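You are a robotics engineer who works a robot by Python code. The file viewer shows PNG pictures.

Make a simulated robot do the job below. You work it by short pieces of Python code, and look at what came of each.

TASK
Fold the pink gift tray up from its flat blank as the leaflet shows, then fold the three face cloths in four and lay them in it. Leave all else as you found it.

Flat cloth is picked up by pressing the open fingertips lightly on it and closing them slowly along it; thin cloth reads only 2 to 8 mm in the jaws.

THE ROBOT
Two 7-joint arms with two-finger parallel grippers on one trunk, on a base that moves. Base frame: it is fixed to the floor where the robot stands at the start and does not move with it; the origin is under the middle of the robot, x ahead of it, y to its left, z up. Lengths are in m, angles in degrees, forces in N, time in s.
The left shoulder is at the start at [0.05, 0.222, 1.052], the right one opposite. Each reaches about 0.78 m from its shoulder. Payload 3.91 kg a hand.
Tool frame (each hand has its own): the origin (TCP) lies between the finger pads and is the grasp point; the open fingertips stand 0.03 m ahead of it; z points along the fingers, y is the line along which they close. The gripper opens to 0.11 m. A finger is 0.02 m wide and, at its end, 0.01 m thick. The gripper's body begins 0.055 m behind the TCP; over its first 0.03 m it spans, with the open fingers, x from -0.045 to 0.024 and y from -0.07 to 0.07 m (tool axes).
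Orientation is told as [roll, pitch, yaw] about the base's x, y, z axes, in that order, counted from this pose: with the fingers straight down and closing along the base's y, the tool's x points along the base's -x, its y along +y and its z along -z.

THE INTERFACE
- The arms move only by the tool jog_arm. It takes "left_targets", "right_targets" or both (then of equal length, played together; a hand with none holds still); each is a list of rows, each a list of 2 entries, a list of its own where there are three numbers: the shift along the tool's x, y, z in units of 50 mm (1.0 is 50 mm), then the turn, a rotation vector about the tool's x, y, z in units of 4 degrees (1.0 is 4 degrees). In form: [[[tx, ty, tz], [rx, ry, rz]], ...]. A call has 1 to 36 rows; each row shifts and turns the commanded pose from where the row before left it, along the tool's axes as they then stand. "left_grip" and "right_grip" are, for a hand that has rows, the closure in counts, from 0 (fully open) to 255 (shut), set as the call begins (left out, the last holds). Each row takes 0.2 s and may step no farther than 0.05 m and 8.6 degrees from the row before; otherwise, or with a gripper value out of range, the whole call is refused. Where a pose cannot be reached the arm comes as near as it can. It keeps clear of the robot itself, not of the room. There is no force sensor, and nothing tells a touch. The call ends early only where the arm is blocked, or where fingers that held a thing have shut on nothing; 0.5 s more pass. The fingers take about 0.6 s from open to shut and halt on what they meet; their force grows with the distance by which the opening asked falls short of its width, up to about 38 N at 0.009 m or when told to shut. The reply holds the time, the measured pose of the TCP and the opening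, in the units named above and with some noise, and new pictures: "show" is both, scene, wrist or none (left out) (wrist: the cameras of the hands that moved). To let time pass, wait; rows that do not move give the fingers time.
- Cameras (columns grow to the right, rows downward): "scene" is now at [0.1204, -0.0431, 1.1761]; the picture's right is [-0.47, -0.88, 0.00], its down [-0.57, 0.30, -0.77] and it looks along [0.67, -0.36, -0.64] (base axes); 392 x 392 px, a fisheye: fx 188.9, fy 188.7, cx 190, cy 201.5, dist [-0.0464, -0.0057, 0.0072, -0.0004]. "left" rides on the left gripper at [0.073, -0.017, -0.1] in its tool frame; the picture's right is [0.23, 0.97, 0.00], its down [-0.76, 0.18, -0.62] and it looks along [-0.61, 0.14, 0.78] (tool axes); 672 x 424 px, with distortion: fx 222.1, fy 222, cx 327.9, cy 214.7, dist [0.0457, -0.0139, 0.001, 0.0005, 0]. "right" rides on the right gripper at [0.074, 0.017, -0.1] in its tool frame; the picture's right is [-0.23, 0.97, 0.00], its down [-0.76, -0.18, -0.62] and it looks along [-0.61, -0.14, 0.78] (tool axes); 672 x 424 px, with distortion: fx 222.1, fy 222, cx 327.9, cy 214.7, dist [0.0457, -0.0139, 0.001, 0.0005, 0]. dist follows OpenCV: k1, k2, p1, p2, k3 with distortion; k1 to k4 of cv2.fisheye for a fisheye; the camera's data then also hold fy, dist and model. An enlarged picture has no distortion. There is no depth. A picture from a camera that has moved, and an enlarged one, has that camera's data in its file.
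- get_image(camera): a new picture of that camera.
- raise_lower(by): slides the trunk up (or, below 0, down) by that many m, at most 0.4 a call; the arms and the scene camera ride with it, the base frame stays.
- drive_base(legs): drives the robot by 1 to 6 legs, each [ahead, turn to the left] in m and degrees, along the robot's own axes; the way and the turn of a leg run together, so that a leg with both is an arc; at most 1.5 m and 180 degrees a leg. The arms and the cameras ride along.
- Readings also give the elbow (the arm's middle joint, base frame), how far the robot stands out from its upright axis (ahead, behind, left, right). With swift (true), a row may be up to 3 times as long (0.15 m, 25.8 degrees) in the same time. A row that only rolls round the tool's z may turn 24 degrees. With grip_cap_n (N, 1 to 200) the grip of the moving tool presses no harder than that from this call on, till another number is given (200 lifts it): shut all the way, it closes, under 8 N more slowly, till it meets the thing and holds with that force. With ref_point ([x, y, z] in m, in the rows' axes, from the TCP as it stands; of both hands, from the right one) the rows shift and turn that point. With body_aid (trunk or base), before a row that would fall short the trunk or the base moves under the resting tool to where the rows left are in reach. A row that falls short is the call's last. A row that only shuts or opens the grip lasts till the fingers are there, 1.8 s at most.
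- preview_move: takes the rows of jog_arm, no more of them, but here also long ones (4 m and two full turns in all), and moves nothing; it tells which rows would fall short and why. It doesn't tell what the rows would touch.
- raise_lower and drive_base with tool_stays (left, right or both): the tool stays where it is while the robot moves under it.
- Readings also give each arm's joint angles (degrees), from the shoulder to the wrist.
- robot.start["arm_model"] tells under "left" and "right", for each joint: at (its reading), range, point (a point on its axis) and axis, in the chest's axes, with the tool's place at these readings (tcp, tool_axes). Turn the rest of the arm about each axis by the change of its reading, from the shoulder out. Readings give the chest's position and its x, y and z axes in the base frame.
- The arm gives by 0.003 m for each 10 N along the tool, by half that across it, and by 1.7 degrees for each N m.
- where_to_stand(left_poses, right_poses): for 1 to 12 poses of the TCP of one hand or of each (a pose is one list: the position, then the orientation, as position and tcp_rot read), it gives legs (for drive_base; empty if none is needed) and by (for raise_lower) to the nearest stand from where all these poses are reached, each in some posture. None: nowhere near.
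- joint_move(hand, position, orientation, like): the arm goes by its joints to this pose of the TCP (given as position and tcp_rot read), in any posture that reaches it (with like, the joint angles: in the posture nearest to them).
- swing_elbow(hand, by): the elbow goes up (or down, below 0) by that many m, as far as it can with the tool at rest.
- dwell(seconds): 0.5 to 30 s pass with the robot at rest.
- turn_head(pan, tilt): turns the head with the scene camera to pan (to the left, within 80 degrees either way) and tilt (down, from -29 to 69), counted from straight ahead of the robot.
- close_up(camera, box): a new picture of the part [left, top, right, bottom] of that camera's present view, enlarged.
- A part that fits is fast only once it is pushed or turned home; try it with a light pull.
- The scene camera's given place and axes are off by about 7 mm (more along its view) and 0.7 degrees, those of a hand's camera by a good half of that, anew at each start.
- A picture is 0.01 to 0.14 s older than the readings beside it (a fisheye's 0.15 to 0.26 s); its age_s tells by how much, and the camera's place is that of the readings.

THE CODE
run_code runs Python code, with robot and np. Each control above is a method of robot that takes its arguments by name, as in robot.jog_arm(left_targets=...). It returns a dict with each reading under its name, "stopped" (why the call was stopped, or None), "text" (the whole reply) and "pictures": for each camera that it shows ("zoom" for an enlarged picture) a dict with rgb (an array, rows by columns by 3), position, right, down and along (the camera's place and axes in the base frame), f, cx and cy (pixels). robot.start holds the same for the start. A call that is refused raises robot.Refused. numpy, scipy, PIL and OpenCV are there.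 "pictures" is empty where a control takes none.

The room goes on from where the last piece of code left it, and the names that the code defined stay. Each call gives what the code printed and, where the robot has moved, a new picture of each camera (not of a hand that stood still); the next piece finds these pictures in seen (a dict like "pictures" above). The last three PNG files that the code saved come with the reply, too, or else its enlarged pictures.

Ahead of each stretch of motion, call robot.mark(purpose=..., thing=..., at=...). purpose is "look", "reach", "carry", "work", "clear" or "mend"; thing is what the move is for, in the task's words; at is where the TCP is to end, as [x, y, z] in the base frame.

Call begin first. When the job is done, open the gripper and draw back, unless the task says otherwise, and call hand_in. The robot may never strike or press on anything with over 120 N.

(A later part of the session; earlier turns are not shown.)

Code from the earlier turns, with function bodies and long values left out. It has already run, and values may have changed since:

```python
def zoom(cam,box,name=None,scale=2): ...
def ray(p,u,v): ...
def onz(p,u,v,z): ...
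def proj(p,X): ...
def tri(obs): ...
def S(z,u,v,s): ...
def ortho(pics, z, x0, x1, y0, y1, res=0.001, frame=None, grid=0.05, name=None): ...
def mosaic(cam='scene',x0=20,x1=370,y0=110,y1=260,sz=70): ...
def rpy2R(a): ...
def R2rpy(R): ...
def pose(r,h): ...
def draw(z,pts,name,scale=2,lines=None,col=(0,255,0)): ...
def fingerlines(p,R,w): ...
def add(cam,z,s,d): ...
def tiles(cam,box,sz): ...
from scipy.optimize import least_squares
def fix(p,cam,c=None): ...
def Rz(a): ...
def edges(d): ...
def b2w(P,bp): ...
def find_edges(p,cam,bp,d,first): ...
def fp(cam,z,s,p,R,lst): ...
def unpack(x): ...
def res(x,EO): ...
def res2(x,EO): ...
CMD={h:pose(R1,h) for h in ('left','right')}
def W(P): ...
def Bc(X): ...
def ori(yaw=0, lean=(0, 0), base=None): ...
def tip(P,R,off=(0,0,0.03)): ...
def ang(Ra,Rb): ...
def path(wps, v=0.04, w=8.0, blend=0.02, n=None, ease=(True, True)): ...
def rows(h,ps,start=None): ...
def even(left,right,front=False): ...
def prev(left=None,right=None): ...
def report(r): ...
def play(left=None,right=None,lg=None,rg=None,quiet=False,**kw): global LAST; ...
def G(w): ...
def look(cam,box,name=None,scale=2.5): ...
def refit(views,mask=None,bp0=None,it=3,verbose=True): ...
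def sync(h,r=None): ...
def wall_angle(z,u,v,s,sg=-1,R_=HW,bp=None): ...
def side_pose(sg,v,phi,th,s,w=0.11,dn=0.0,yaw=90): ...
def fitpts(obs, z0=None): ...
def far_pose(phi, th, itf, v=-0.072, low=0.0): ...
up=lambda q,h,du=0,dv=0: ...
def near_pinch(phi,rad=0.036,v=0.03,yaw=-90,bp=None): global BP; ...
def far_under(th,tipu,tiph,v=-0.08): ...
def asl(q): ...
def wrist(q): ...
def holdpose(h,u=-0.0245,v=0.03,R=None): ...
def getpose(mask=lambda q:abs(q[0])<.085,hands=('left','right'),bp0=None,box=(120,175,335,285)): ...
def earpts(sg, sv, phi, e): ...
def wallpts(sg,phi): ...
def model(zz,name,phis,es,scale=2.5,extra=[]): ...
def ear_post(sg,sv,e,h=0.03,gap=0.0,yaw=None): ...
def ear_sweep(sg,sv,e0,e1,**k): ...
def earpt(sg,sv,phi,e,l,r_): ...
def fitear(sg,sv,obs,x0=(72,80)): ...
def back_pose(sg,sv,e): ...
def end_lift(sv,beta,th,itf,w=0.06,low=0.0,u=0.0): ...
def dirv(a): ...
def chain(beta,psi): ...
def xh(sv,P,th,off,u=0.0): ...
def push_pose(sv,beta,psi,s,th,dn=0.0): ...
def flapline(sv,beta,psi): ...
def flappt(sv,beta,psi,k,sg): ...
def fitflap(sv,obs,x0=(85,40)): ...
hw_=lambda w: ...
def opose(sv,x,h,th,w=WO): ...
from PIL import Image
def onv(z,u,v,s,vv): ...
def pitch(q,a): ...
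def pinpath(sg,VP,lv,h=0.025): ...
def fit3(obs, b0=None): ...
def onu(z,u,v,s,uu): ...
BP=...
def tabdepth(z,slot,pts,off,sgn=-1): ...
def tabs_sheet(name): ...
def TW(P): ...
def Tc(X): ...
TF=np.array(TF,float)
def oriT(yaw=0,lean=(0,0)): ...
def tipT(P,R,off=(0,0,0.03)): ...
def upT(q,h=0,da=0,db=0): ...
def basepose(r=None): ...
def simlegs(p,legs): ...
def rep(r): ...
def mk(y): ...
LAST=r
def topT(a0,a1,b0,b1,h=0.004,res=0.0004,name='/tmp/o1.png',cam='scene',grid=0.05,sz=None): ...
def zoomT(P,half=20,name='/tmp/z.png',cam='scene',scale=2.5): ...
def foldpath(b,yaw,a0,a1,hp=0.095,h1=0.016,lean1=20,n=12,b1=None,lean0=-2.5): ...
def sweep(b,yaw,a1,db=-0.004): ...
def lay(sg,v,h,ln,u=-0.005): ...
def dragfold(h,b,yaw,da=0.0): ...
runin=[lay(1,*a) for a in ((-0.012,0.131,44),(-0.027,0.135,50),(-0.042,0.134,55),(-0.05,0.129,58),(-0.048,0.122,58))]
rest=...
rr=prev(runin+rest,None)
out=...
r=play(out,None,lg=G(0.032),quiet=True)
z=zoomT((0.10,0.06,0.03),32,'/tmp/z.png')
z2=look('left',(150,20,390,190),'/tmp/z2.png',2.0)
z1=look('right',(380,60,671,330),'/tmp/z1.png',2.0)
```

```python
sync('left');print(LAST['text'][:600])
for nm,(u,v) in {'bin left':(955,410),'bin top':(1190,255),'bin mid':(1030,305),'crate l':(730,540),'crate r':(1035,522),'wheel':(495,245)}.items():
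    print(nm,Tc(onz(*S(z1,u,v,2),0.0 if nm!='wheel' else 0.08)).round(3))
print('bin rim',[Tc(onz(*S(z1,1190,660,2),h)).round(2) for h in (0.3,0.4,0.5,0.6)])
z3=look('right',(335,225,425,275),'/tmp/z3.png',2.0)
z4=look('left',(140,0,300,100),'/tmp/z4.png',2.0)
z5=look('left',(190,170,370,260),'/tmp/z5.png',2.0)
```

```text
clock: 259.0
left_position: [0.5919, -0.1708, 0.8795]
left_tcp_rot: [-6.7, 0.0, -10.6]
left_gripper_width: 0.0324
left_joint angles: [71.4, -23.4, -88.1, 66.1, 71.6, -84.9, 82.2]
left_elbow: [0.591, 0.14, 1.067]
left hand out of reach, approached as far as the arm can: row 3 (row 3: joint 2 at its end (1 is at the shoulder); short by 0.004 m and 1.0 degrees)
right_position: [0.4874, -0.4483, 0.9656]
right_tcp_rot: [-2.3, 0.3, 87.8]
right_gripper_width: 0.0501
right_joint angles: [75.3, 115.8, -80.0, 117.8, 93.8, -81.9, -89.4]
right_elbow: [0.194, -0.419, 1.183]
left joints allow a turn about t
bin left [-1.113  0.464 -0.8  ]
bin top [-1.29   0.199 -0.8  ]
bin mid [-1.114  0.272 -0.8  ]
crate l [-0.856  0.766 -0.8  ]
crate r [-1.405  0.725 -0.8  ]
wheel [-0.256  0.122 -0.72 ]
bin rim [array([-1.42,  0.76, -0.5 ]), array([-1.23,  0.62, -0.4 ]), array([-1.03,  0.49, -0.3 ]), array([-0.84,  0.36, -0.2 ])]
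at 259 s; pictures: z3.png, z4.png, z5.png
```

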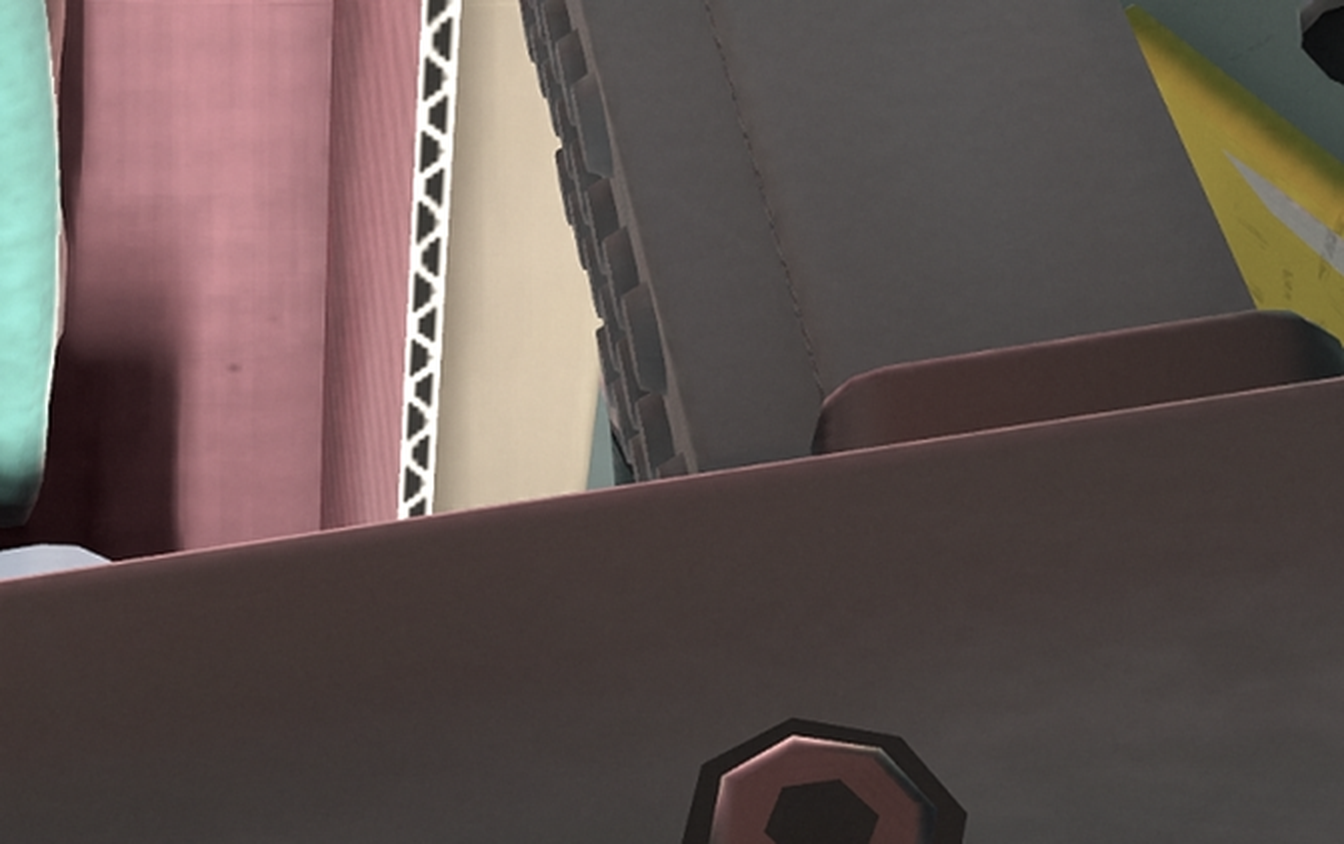

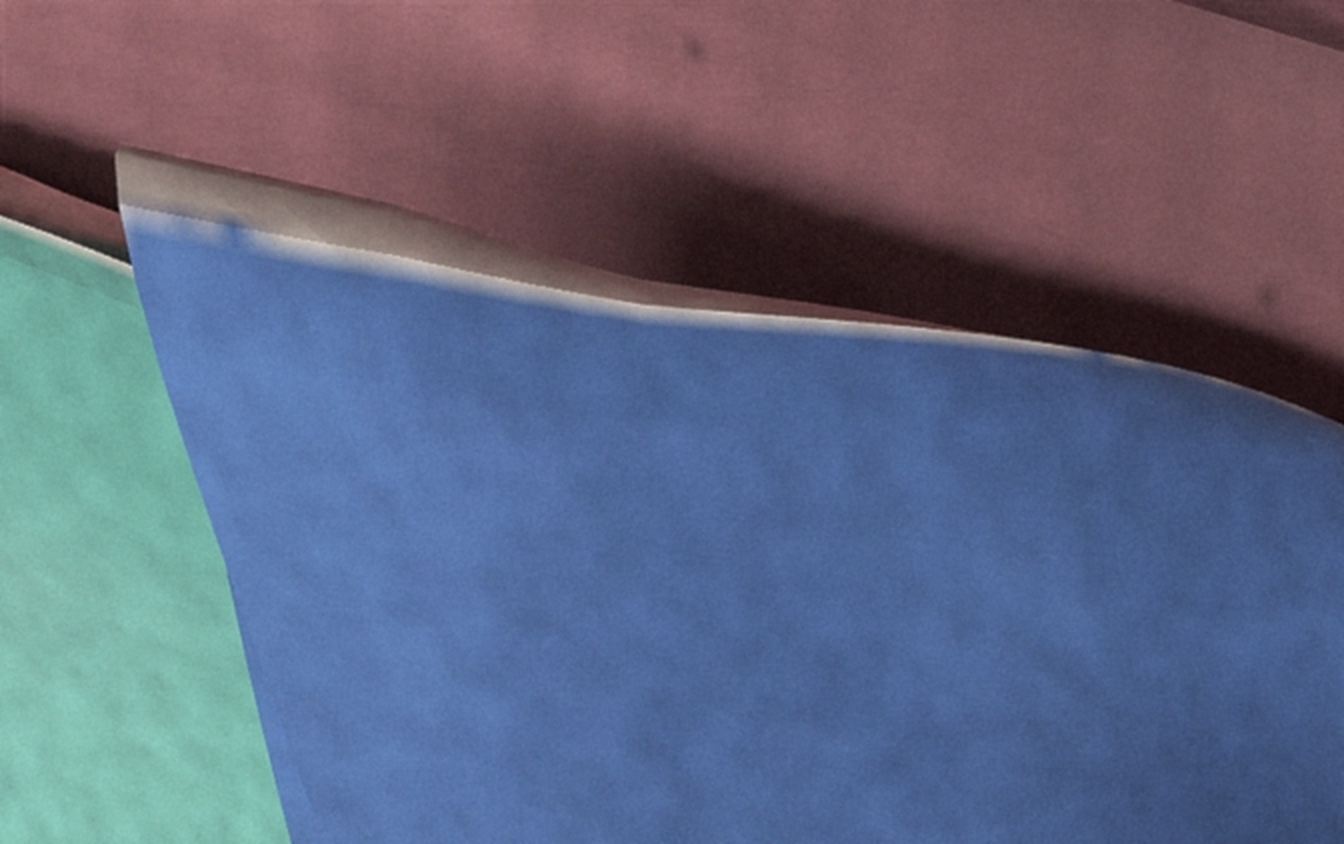

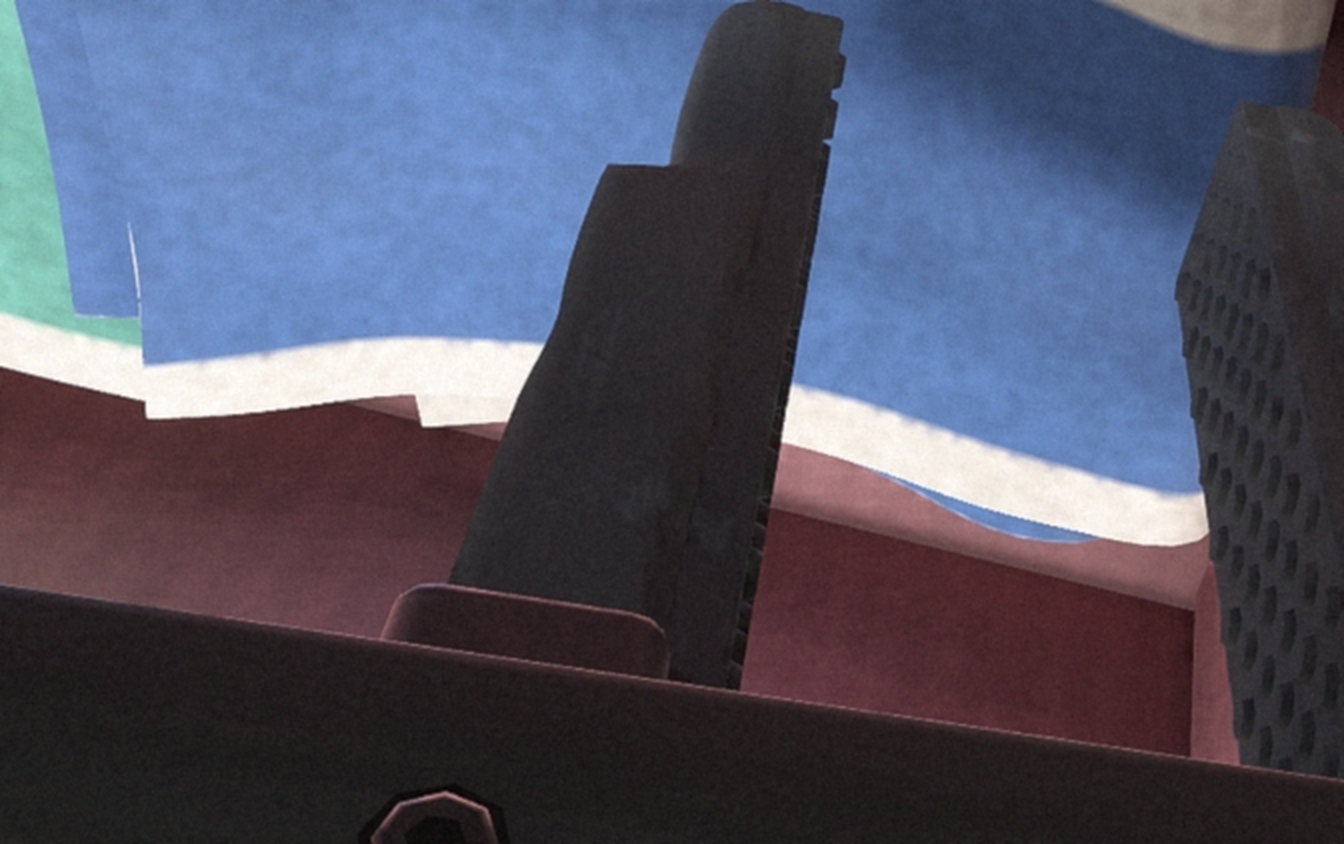

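```python
z3=look('right',(270,225,360,275),'/tmp/z3.png',2.0)
print('top far corner',[Bc(onz(*S(z5,146,418,2),BP[2]+h)).round(3) for h in (0.025,0.032)])
print('2nd far corner',[Bc(onz(*S(z5,76,316,2),BP[2]+h)).round(3) for h in (0.021,0.028)])
print('bottom far corner',[Bc(onz(*S(z5,422,427,2),BP[2]+h)).round(3) for h in (0.004,0.012,0.02)])
print('top near corner',[Bc(onz(*S(z4,118,150,2),BP[2]+h)).round(3) for h in (0.03,0.04)])
print('spine',[Bc(onz(*S(z2,u,v,2),BP[2]+0.012)).round(3) for u,v in ((1215,270),(1170,690))])
```

```text
top far corner [array([0.073, 0.002, 0.025]), array([0.066, 0.007, 0.032])]
2nd far corner [array([ 0.063, -0.007,  0.021]), array([ 0.056, -0.003,  0.028])]
bottom far corner [array([0.083, 0.028, 0.004]), array([0.075, 0.032, 0.012]), array([0.068, 0.035, 0.02 ])]
top near corner [array([-0.063, -0.01 ,  0.03 ]), array([-0.064, -0.003,  0.04 ])]
spine [array([-0.065,  0.114,  0.012]), array([-0.011,  0.127,  0.012])]
at 259 s; pictures: z3.png
```

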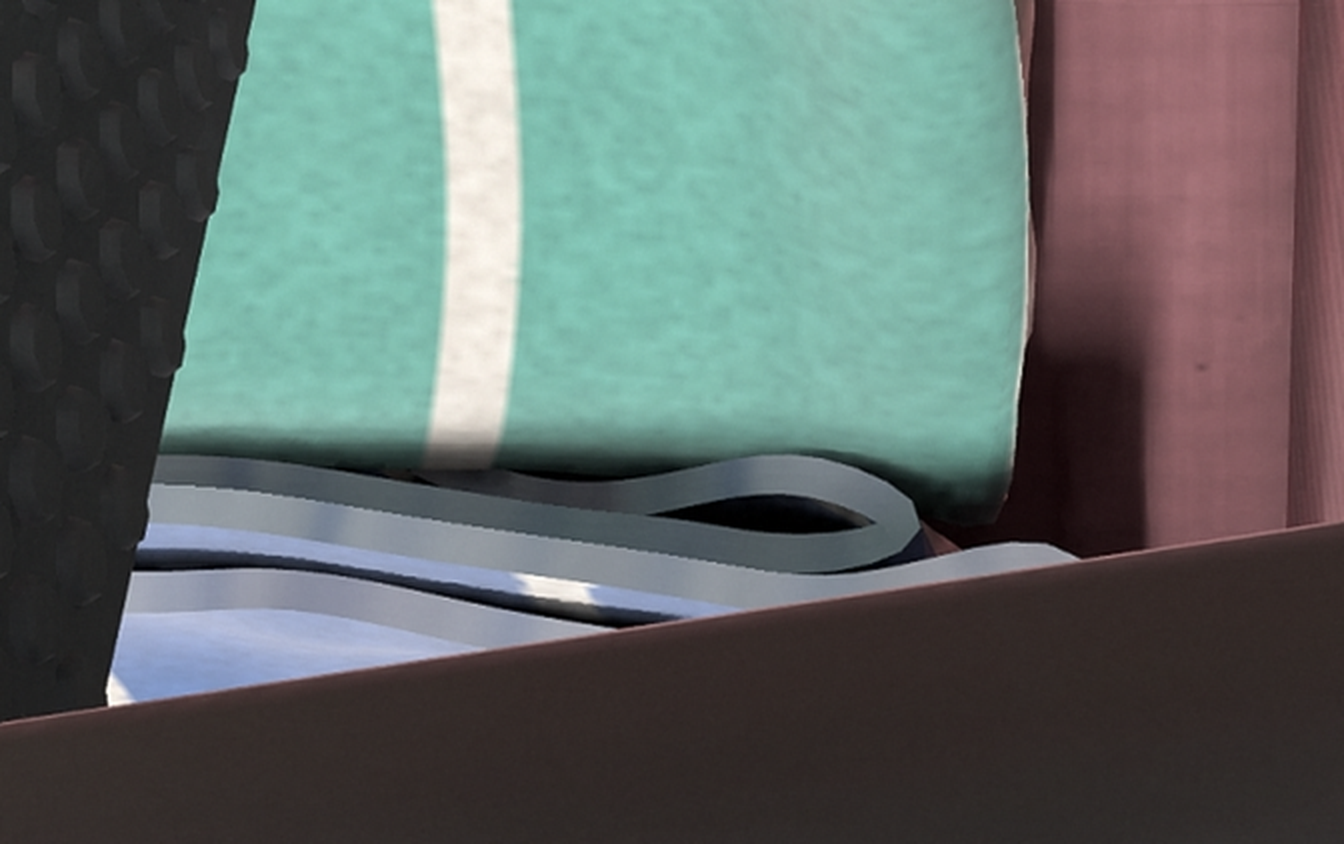

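```python
lt=tipT((0.065,0.30,0.125),oriT(-71,(-2.5,0)));rt=tipT((0.115,0.10,0.125),oriT(109,(-2.5,0)))
L=path([CMD['left'],lay(1,0.094,0.062,12),lay(1,0.098,0.095,14),lay(1,0.14,0.12,10,-0.012),tipT((0.08,0.25,0.125),oriT(-42)),lt],v=0.035,w=8.2,blend=0.008)
Rr=[CMD['right']]*4+path([CMD['right'],rt],n=len(L)-4)
rr=prev(L,Rr)
if 'every row' in rr['text']:
    robot.mark(purpose='clear',thing='blue face cloth',at=list(map(float,lt[0])))
    r=play(L,Rr,quiet=True);rep(r);print(r['stands out'])
    z=look('scene',(310,140,391,300),'/tmp/z.png',2.5)
    z1=look('right',(150,0,520,260),'/tmp/z1.png',2.0)
```

```text
every row is in reach
left tipT [0.0644 0.2991 0.1247] err [-0.6 -0.9 -0.3] rot [ 0. -0. -0.] w 0.0324 q [81.3, 7.3, -84.3, 112.7, 81.3, -97.9, 24.9]
right tipT [0.1148 0.0996 0.1251] err [-0.2 -0.4  0.1] rot [-0.1 -0.1 -0. ] w 0.0501 q [74.7, 69.7, -74.9, 134.4, 84.3, -93.4, -37.0]
t 262.4 chest z 1.1523 stopped None
[0.4, 0.29, 0.3, 0.56]
at 262 s; pictures: scene, right, left, z.png, z1.png
```

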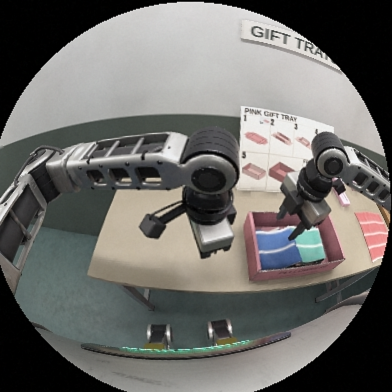

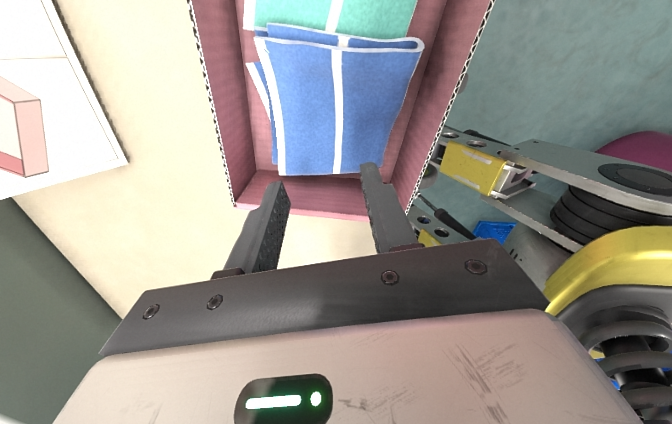

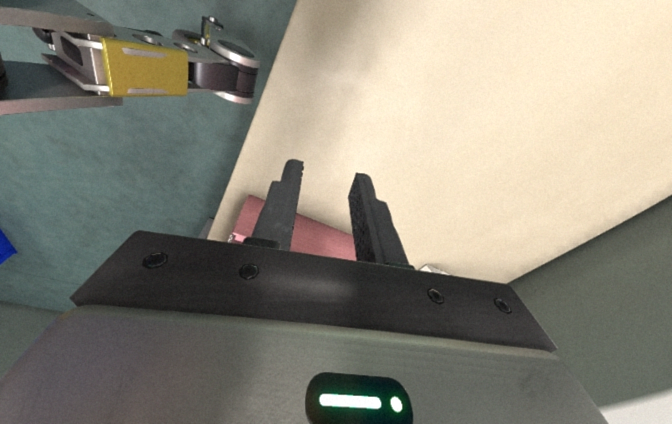

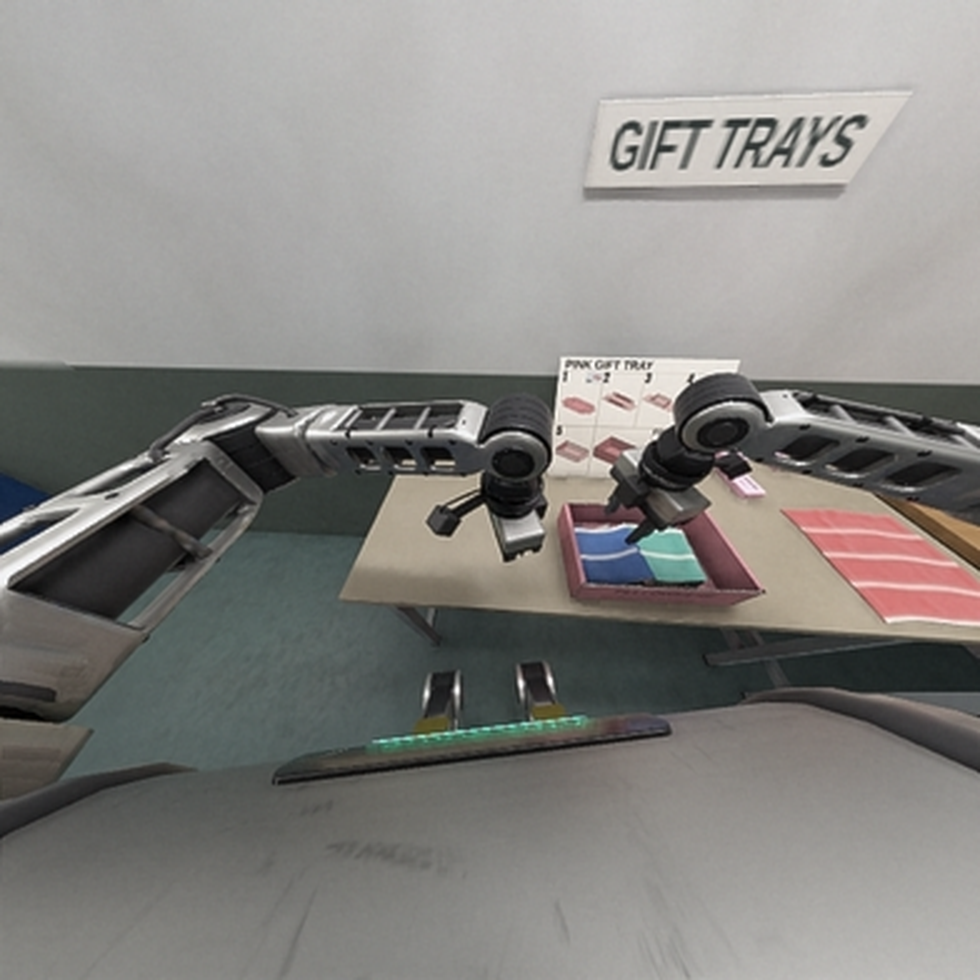

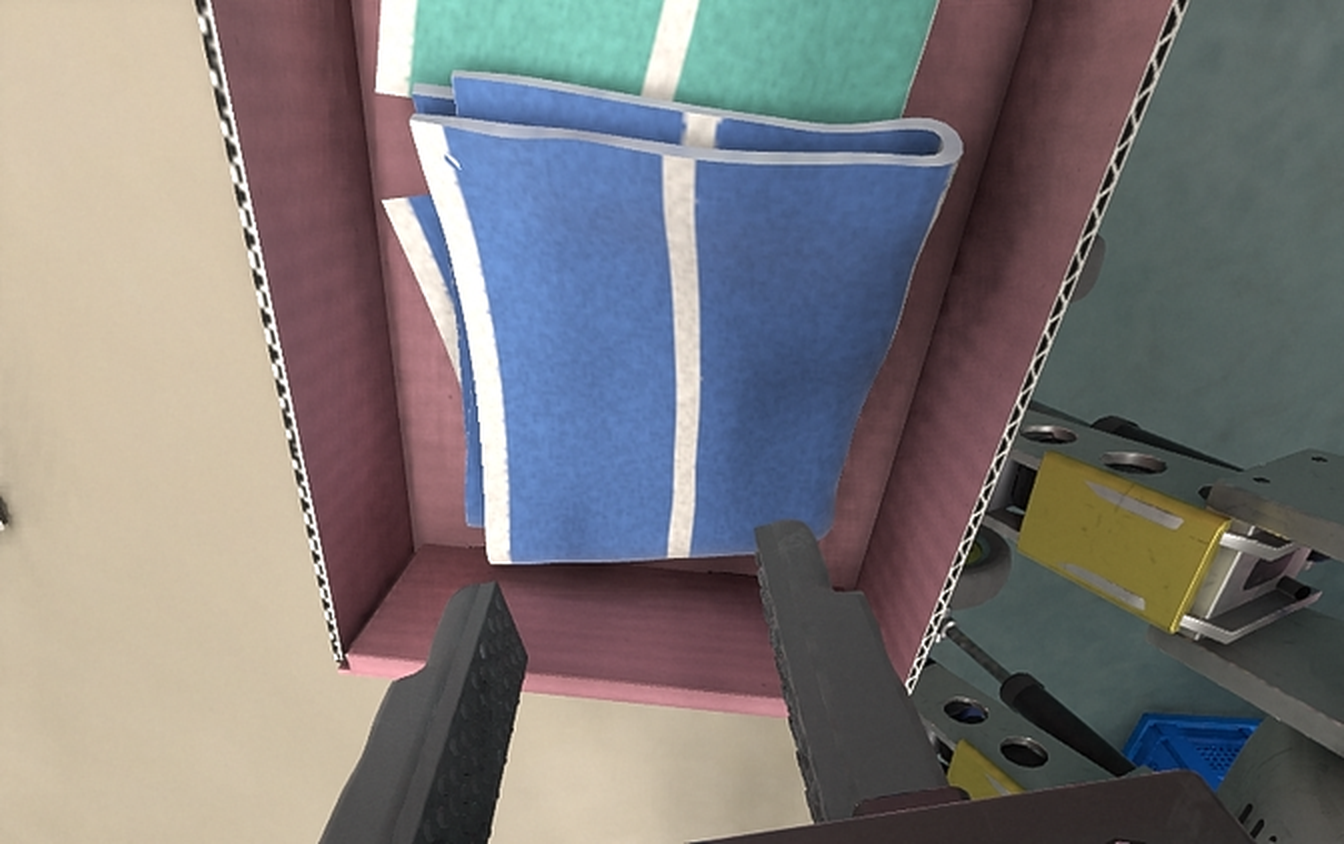

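```python
for nm,a,b in (('top',(412,118),(146,418)),('2nd',(453,76),(76,316)),('bottom',(383,200),(422,427))):
    X,e=tri([S(z1,*a,2),S(z5,*b,2)]);print(nm,Bc(X),e)
print('3rd',Bc(onz(*S(z1,414,88,2),BP[2]+0.022)))
print('spine',[Bc(onz(*S(z1,u,v,2),BP[2]+0.012)).round(3) for u,v in ((490,562),(680,556),(830,530))])
print('green far corner',Bc(onz(*S(z1,376,93,2),BP[2]+0.016)))
p=robot.start['pictures'];print(p.keys())
im=Image.fromarray(p['scene']['rgb']);im.resize((980,980),Image.LANCZOS).save('/tmp/start.png')
ortho([fix(p['scene'],'scene')],0.0,-1.2,0.6,-1.6,0.4,res=0.002,frame=(TF[:2],TF[3]),grid=0.2,name='/tmp/o2.png');
```

```text
top [0.0628 0.0077 0.0344] [0.0007, 0.0007]
2nd [ 0.0532 -0.001   0.031 ] [0.0006, 0.0006]
bottom [0.0822 0.028  0.0038] [0.0006, 0.0006]
3rd [0.0648 0.0016 0.022 ]
spine [array([0.055, 0.136, 0.012]), array([-0.015,  0.126,  0.012]), array([-0.066,  0.11 ,  0.012])]
green far corner [0.0763 0.0035 0.016 ]
dict_keys(['scene', 'right', 'left'])
at 262 s; pictures: start.png, o2.png
```

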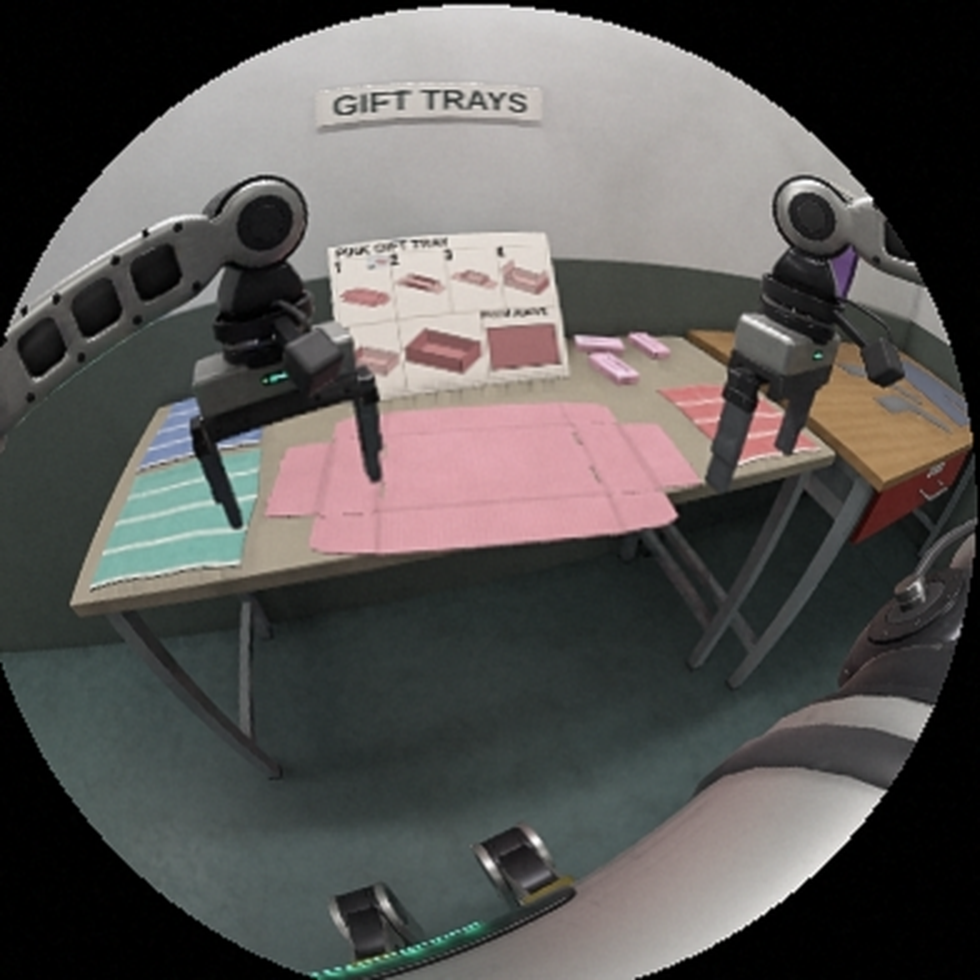

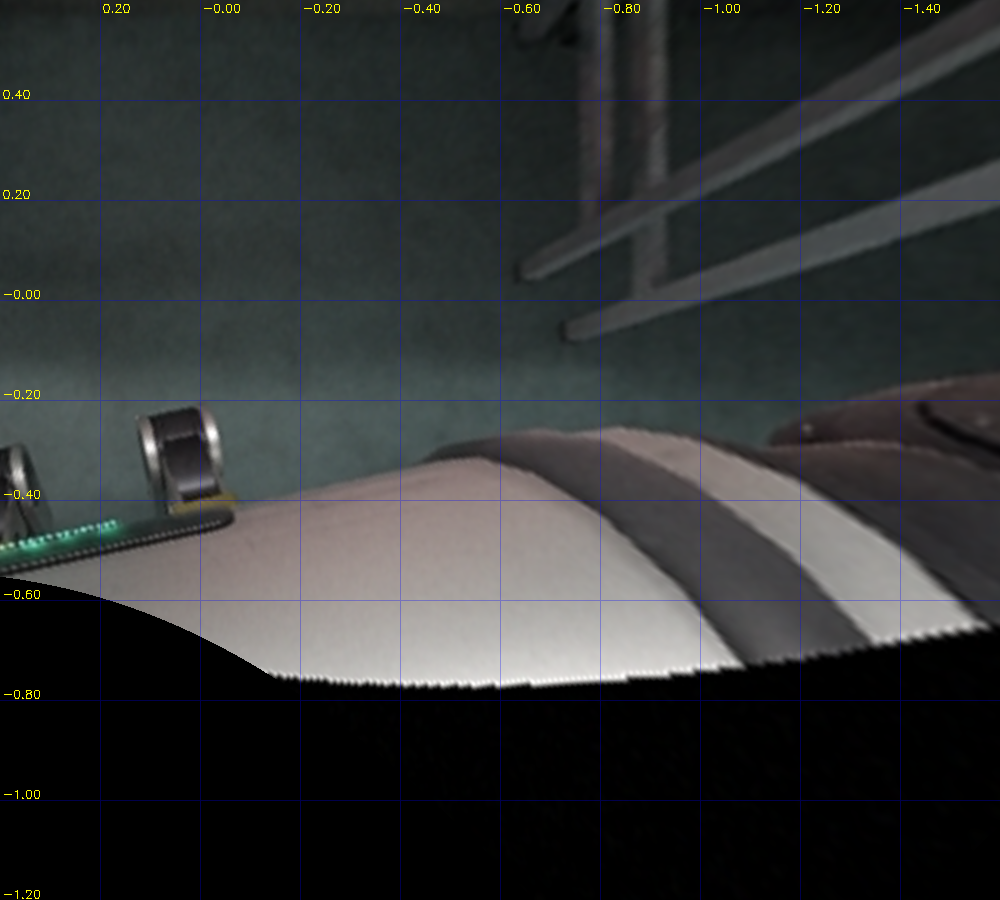

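```python
p0=basepose();tg=np.array([-0.25,-0.32,-11.0])
def mk(y): return [[-0.055,y[0]],[y[1],0],[0.055,tg[2]-p0[2]-y[0]]]
s=least_squares(lambda y:simlegs(p0,mk(y))[-1][:2]-tg[:2],[-98,0.6],x_scale=[10,.02]);legs=[[round(float(a),3),round(float(b),1)] for a,b in mk(s.x)];print(legs,simlegs(p0,legs)[[20,40,60]])
tgt=tipT((0.036,-0.425,0.0),oriT(-90))
robot.mark(purpose='reach',thing='red face cloth',at=list(map(float,tgt[0])))
r=robot.drive_base(legs=legs);LAST=r;sync('left');sync('right');print(r['stopped'],basepose());rep(r)
o=topT(-0.03,0.33,-0.72,-0.30,h=0.004)
z=look('scene',(230,120,391,300),'/tmp/z.png',2.5)
```

```text
[[-0.055, -98.5], [0.615, 0.0], [0.055, 79.3]] [[ -0.2788   0.3339 -90.3393]
 [ -0.2824  -0.2811 -90.3393]
 [ -0.2503  -0.3204 -11.0393]]
None [ -0.239   -0.3256 -10.4393]
left tipT [ 0.0486 -0.4223  0.1252] err [0. 0. 0.] rot [0. 0. 0.] w 0.0324 q [81.3, 7.4, -84.2, 112.7, 81.4, -97.9, 25.0]
right tipT [ 0.0308 -0.6279  0.1254] err [0. 0. 0.] rot [0. 0. 0.] w 0.0501 q [74.6, 70.0, -74.7, 134.6, 84.4, -93.3, -37.1]
t 273.5 chest z 1.1523 stopped None
at 274 s; pictures: scene, right, left, o1.png, z.png
```

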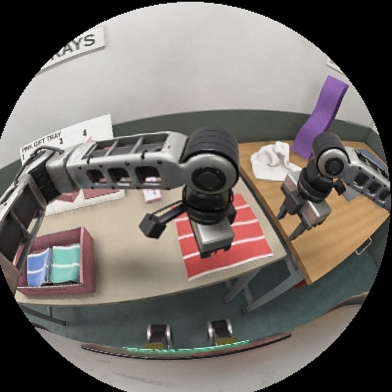

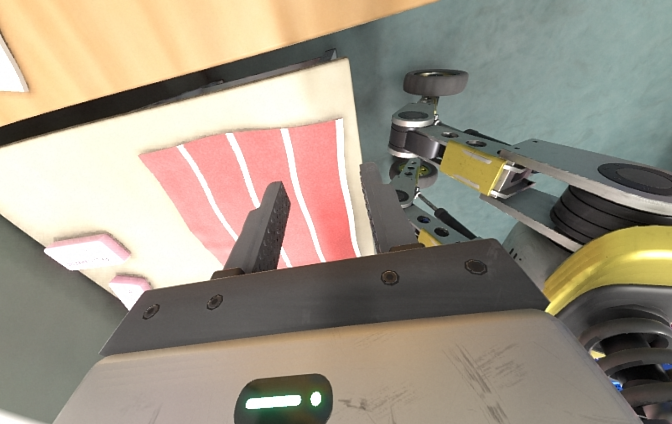

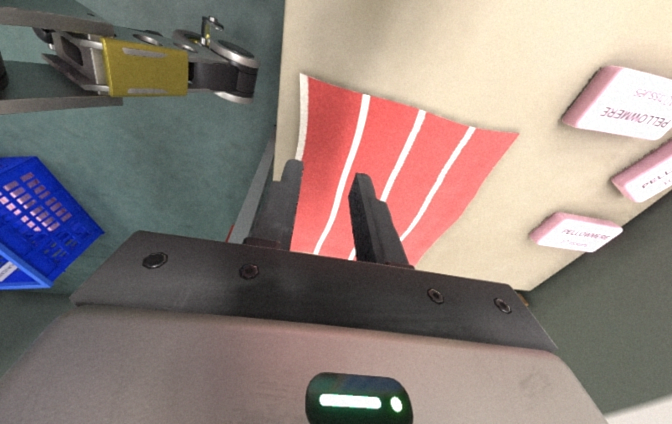

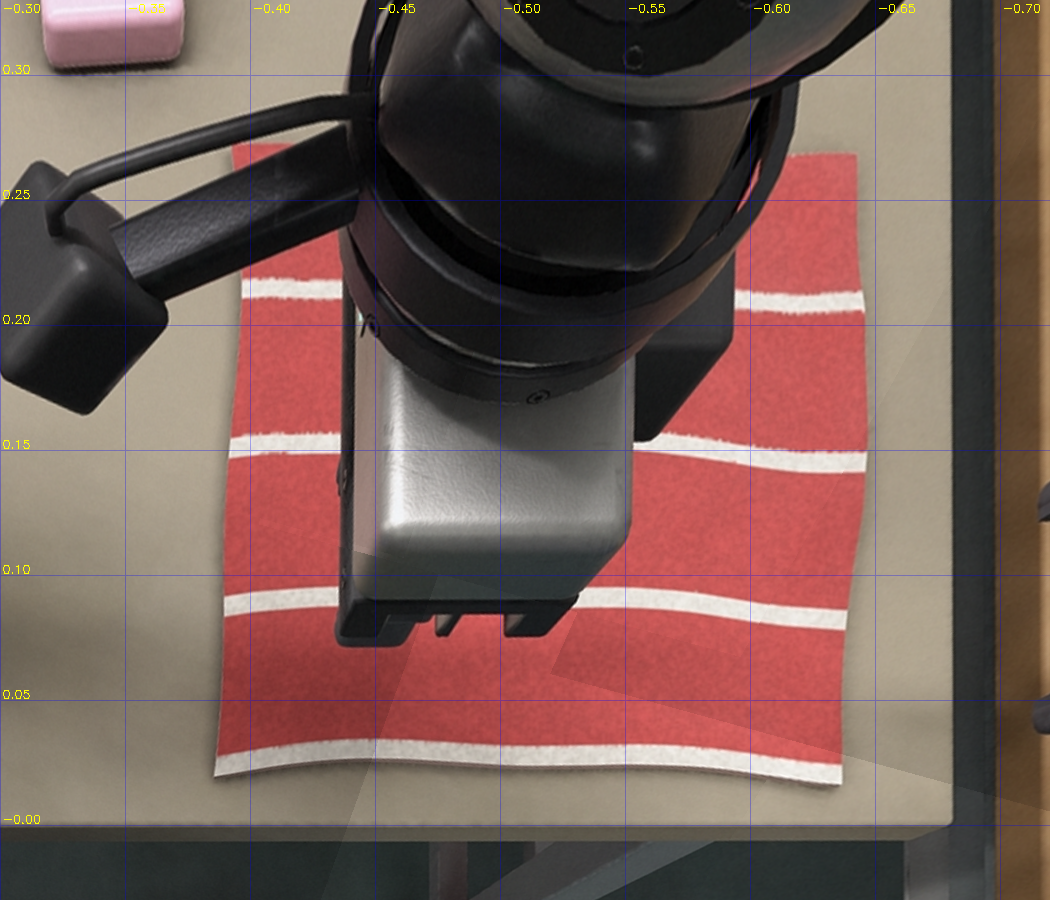

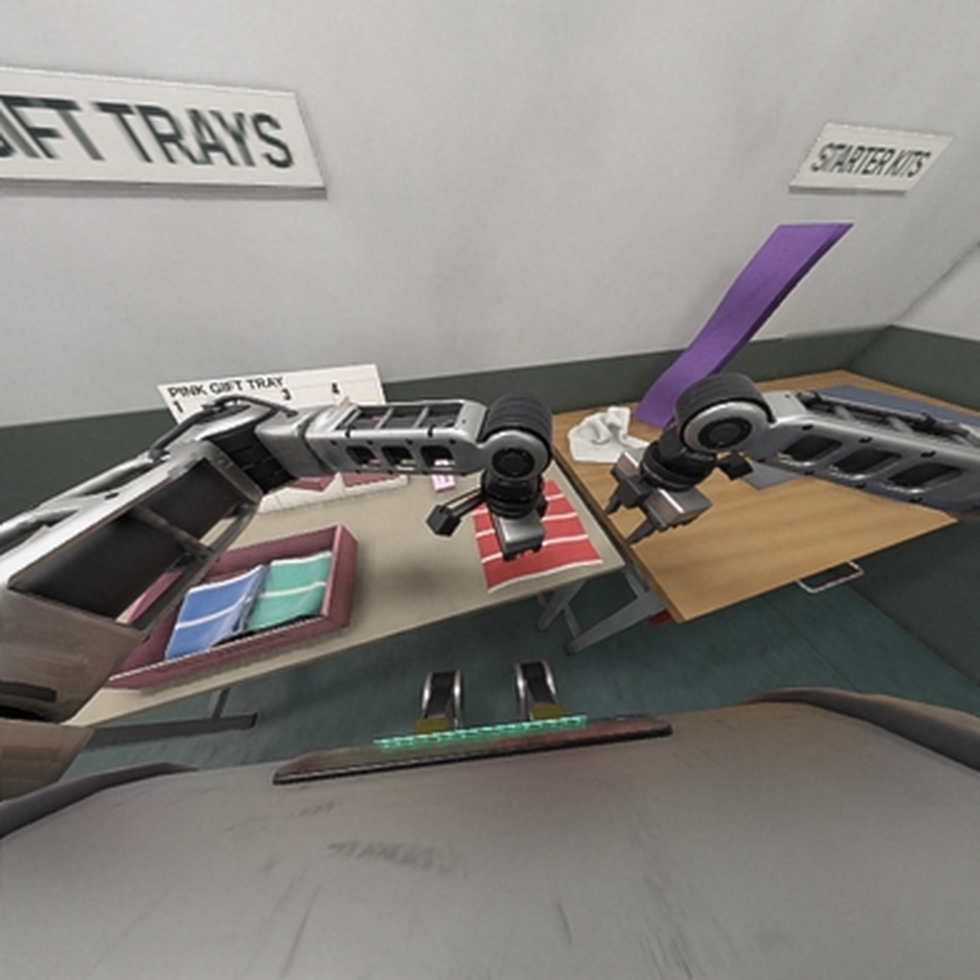

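```python
_=topT(-0.03,0.36,-0.72,-0.28,h=0.002,res=0.0005,name='/tmp/o1.png')
from PIL import Image
r0=robot.get_image(camera='scene');Image.fromarray(r0['pictures']['scene']['rgb']).resize((980,980),Image.LANCZOS).save('/tmp/s.png')
rep(LAST)
```

```text
left tipT [ 0.0486 -0.4223  0.1252] err [0. 0. 0.] rot [0. 0. 0.] w 0.0324 q [81.3, 7.4, -84.2, 112.7, 81.4, -97.9, 25.0]
right tipT [ 0.0308 -0.6279  0.1254] err [0. 0. 0.] rot [0. 0. 0.] w 0.0501 q [74.6, 70.0, -74.7, 134.6, 84.4, -93.3, -37.1]
t 273.5 chest z 1.1523 stopped None
at 274 s; pictures: o1.png, s.png
```

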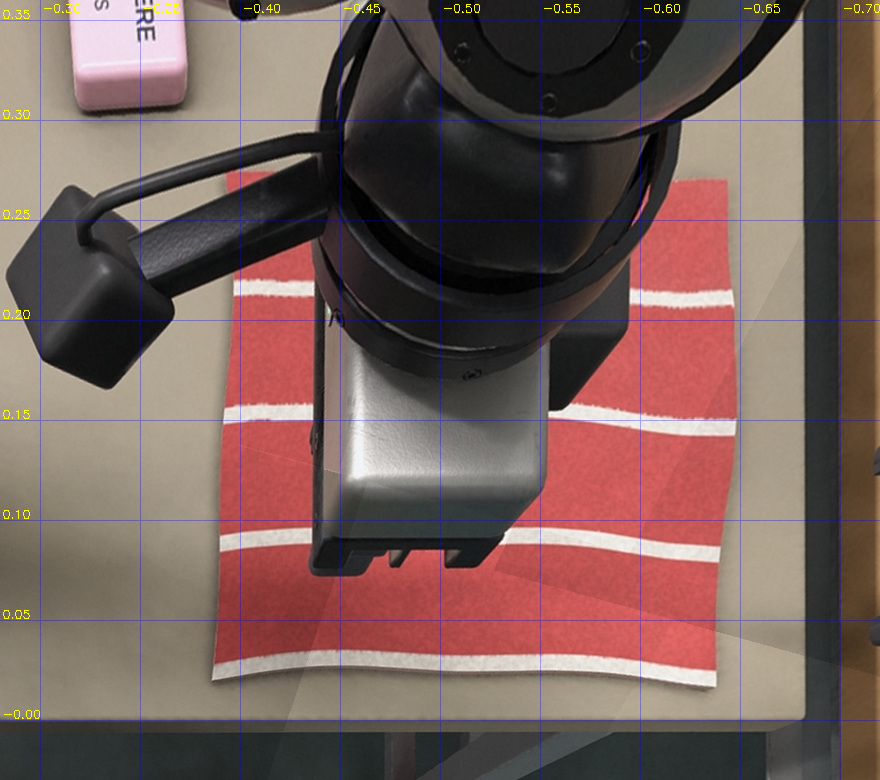

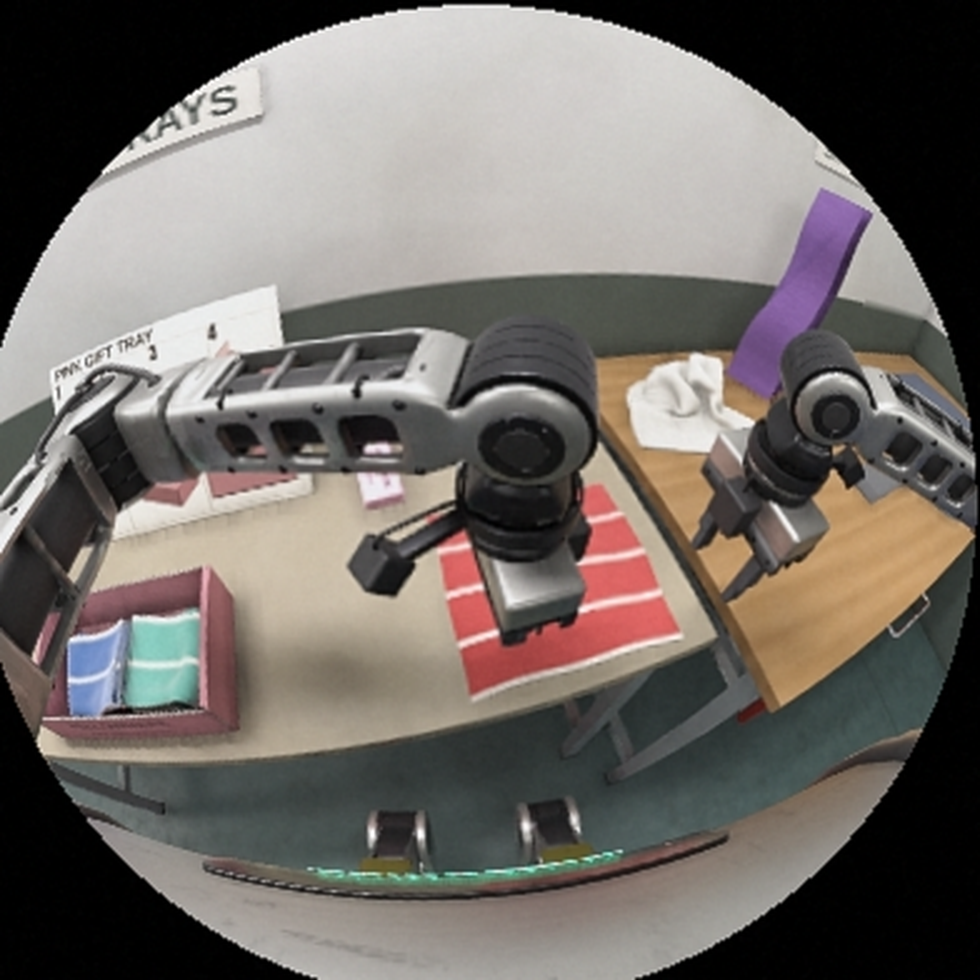

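```python
RL=oriT(-90,(-2.5,0)); RR=oriT(90,(-2.5,0))
gl=tipT((0.036,-0.4245,0.0008),RL); gr=tipT((0.035,-0.5995,0.0008),RR)
def desc(h,g):
    return path([CMD[h],upT(g,0.02)],v=0.035,ease=(True,False),n=4)+[upT(g,0.006),upT(g,0.002),g]
dl,dr=desc('left',gl),desc('right',gr)
fl=path([gl]+foldpath(-0.4245,-90,0.036,0.200,hp=0.088,h1=0.022,b1=-0.4265)[1:],n=13,blend=0)
fr=path([gr]+foldpath(-0.5995,90,0.035,0.196,hp=0.088,h1=0.022,b1=-0.6015)[1:],n=13,blend=0)
sl=sweep(-0.4265,-90,0.200,db=-0.003);sr=sweep(-0.6015,90,0.196,db=-0.003)
r=prev(dl+fl+sl,dr+fr+sr)
```

```text
every row is in reach
at 274 s; pictures: scene
```

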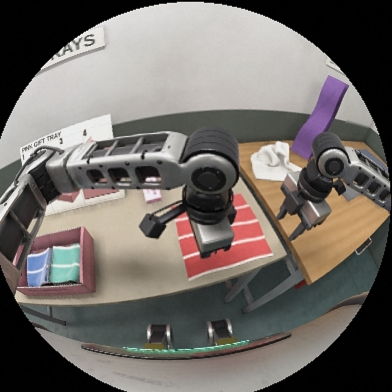

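```python
robot.mark(purpose='reach',thing='red face cloth',at=[float(x) for x in gl[0]])
r=play(dl,dr,lg=G(0.05),rg=G(0.05),quiet=True);rep(r)
```

```text
left tipT [ 0.0361 -0.4245  0.0017] err [0.  0.1 0.9] rot [-0.2 -0.1  0.2] w 0.0504 q [69.5, 6.4, -98.0, 107.7, 65.0, -87.7, 24.2]
right tipT [ 0.0351 -0.5991  0.0016] err [0.  0.3 0.8] rot [ 0.1 -0.1  0.2] w 0.0501 q [58.8, 62.0, -84.8, 128.1, 62.4, -80.1, -33.0]
t 275.2 chest z 1.1524 stopped None
at 275 s; pictures: scene, right, left
```

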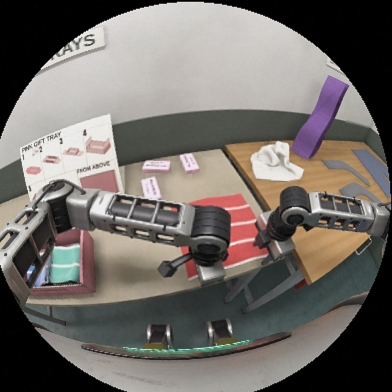

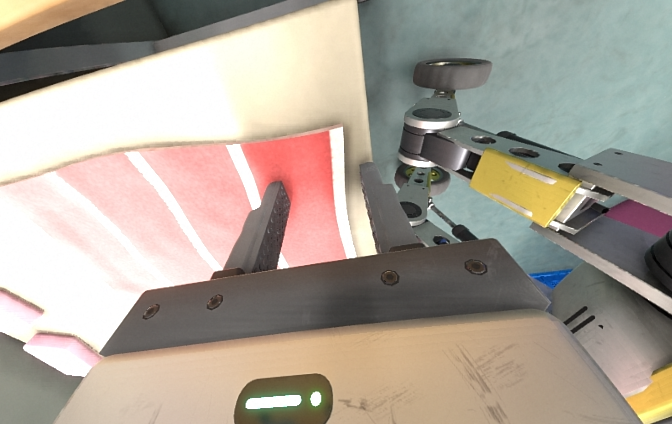

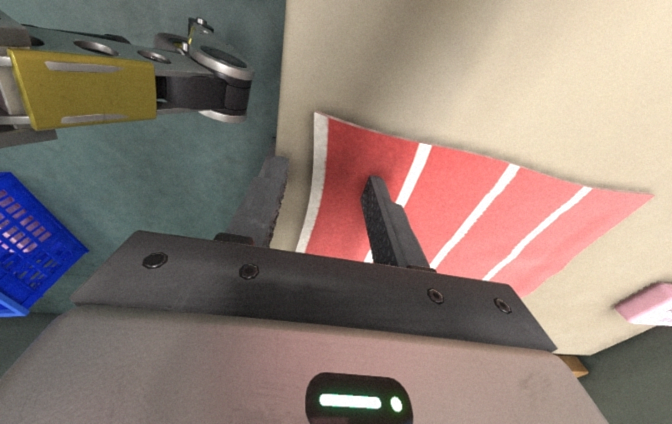

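```python
robot.mark(purpose='work',thing='red face cloth',at=[float(x) for x in gl[0]])
r=play([gl],[gr],lg=255,rg=255,quiet=True,grip_cap_n=12);rep(r)
```

```text
left tipT [ 0.0362 -0.4251  0.0026] err [ 0.1 -0.4  1.8] rot [-0.3 -0.2  0.2] w 0.0051 q [69.5, 6.4, -97.9, 107.7, 64.9, -87.8, 24.3]
right tipT [ 0.035  -0.5994  0.0021] err [-0.1  0.1  1.3] rot [ 0.  -0.2  0.1] w 0.0054 q [58.7, 62.0, -84.6, 128.3, 62.2, -80.2, -32.8]
t 278.9 chest z 1.1524 stopped None
at 279 s; pictures: scene, right, left
```

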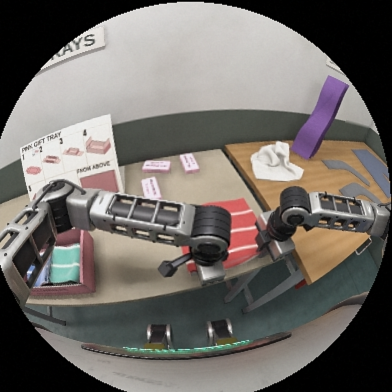

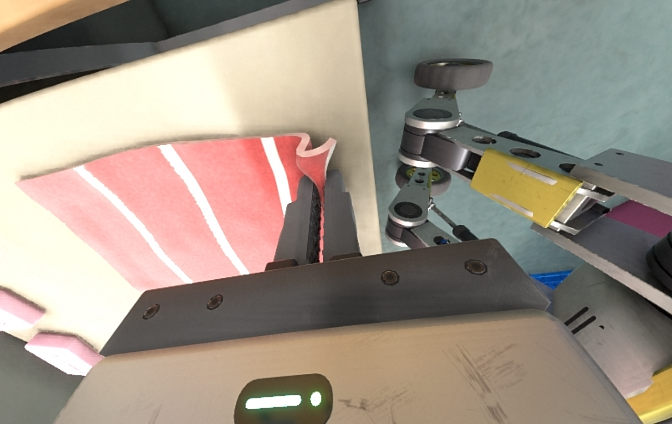

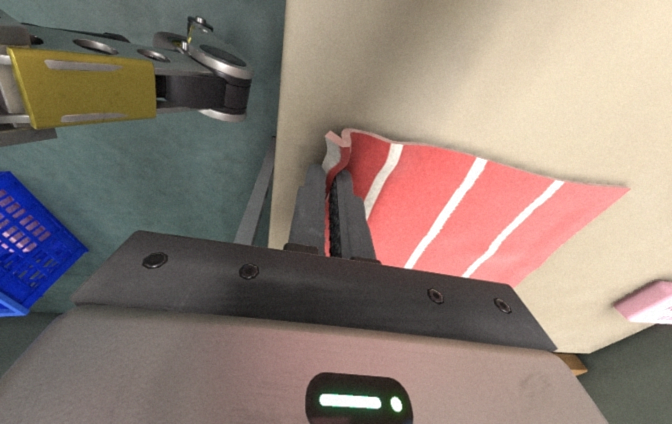

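```python
robot.mark(purpose='work',thing='red face cloth',at=[float(x) for x in fl[-1][0]])
r=play(fl,fr,quiet=True);rep(r)
_=topT(0.05,0.33,-0.70,-0.34,h=0.006,res=0.0005,name='/tmp/o1.png')
```

```text
left tipT [ 0.1999 -0.4264  0.022 ] err [-0.1  0.1  0. ] rot [-0.  -0.   0.1] w 0.0048 q [72.4, 1.4, -83.4, 53.8, 89.9, -93.7, -27.5]
right tipT [ 0.1959 -0.6008  0.0215] err [-0.3  0.8 -0.4] rot [-0.2 -0.4 -0.1] w 0.0051 q [72.3, 26.0, -82.3, 63.8, 84.5, -100.4, -62.6]
t 282.0 chest z 1.1514 stopped None
at 282 s; pictures: scene, right, left, o1.png
```

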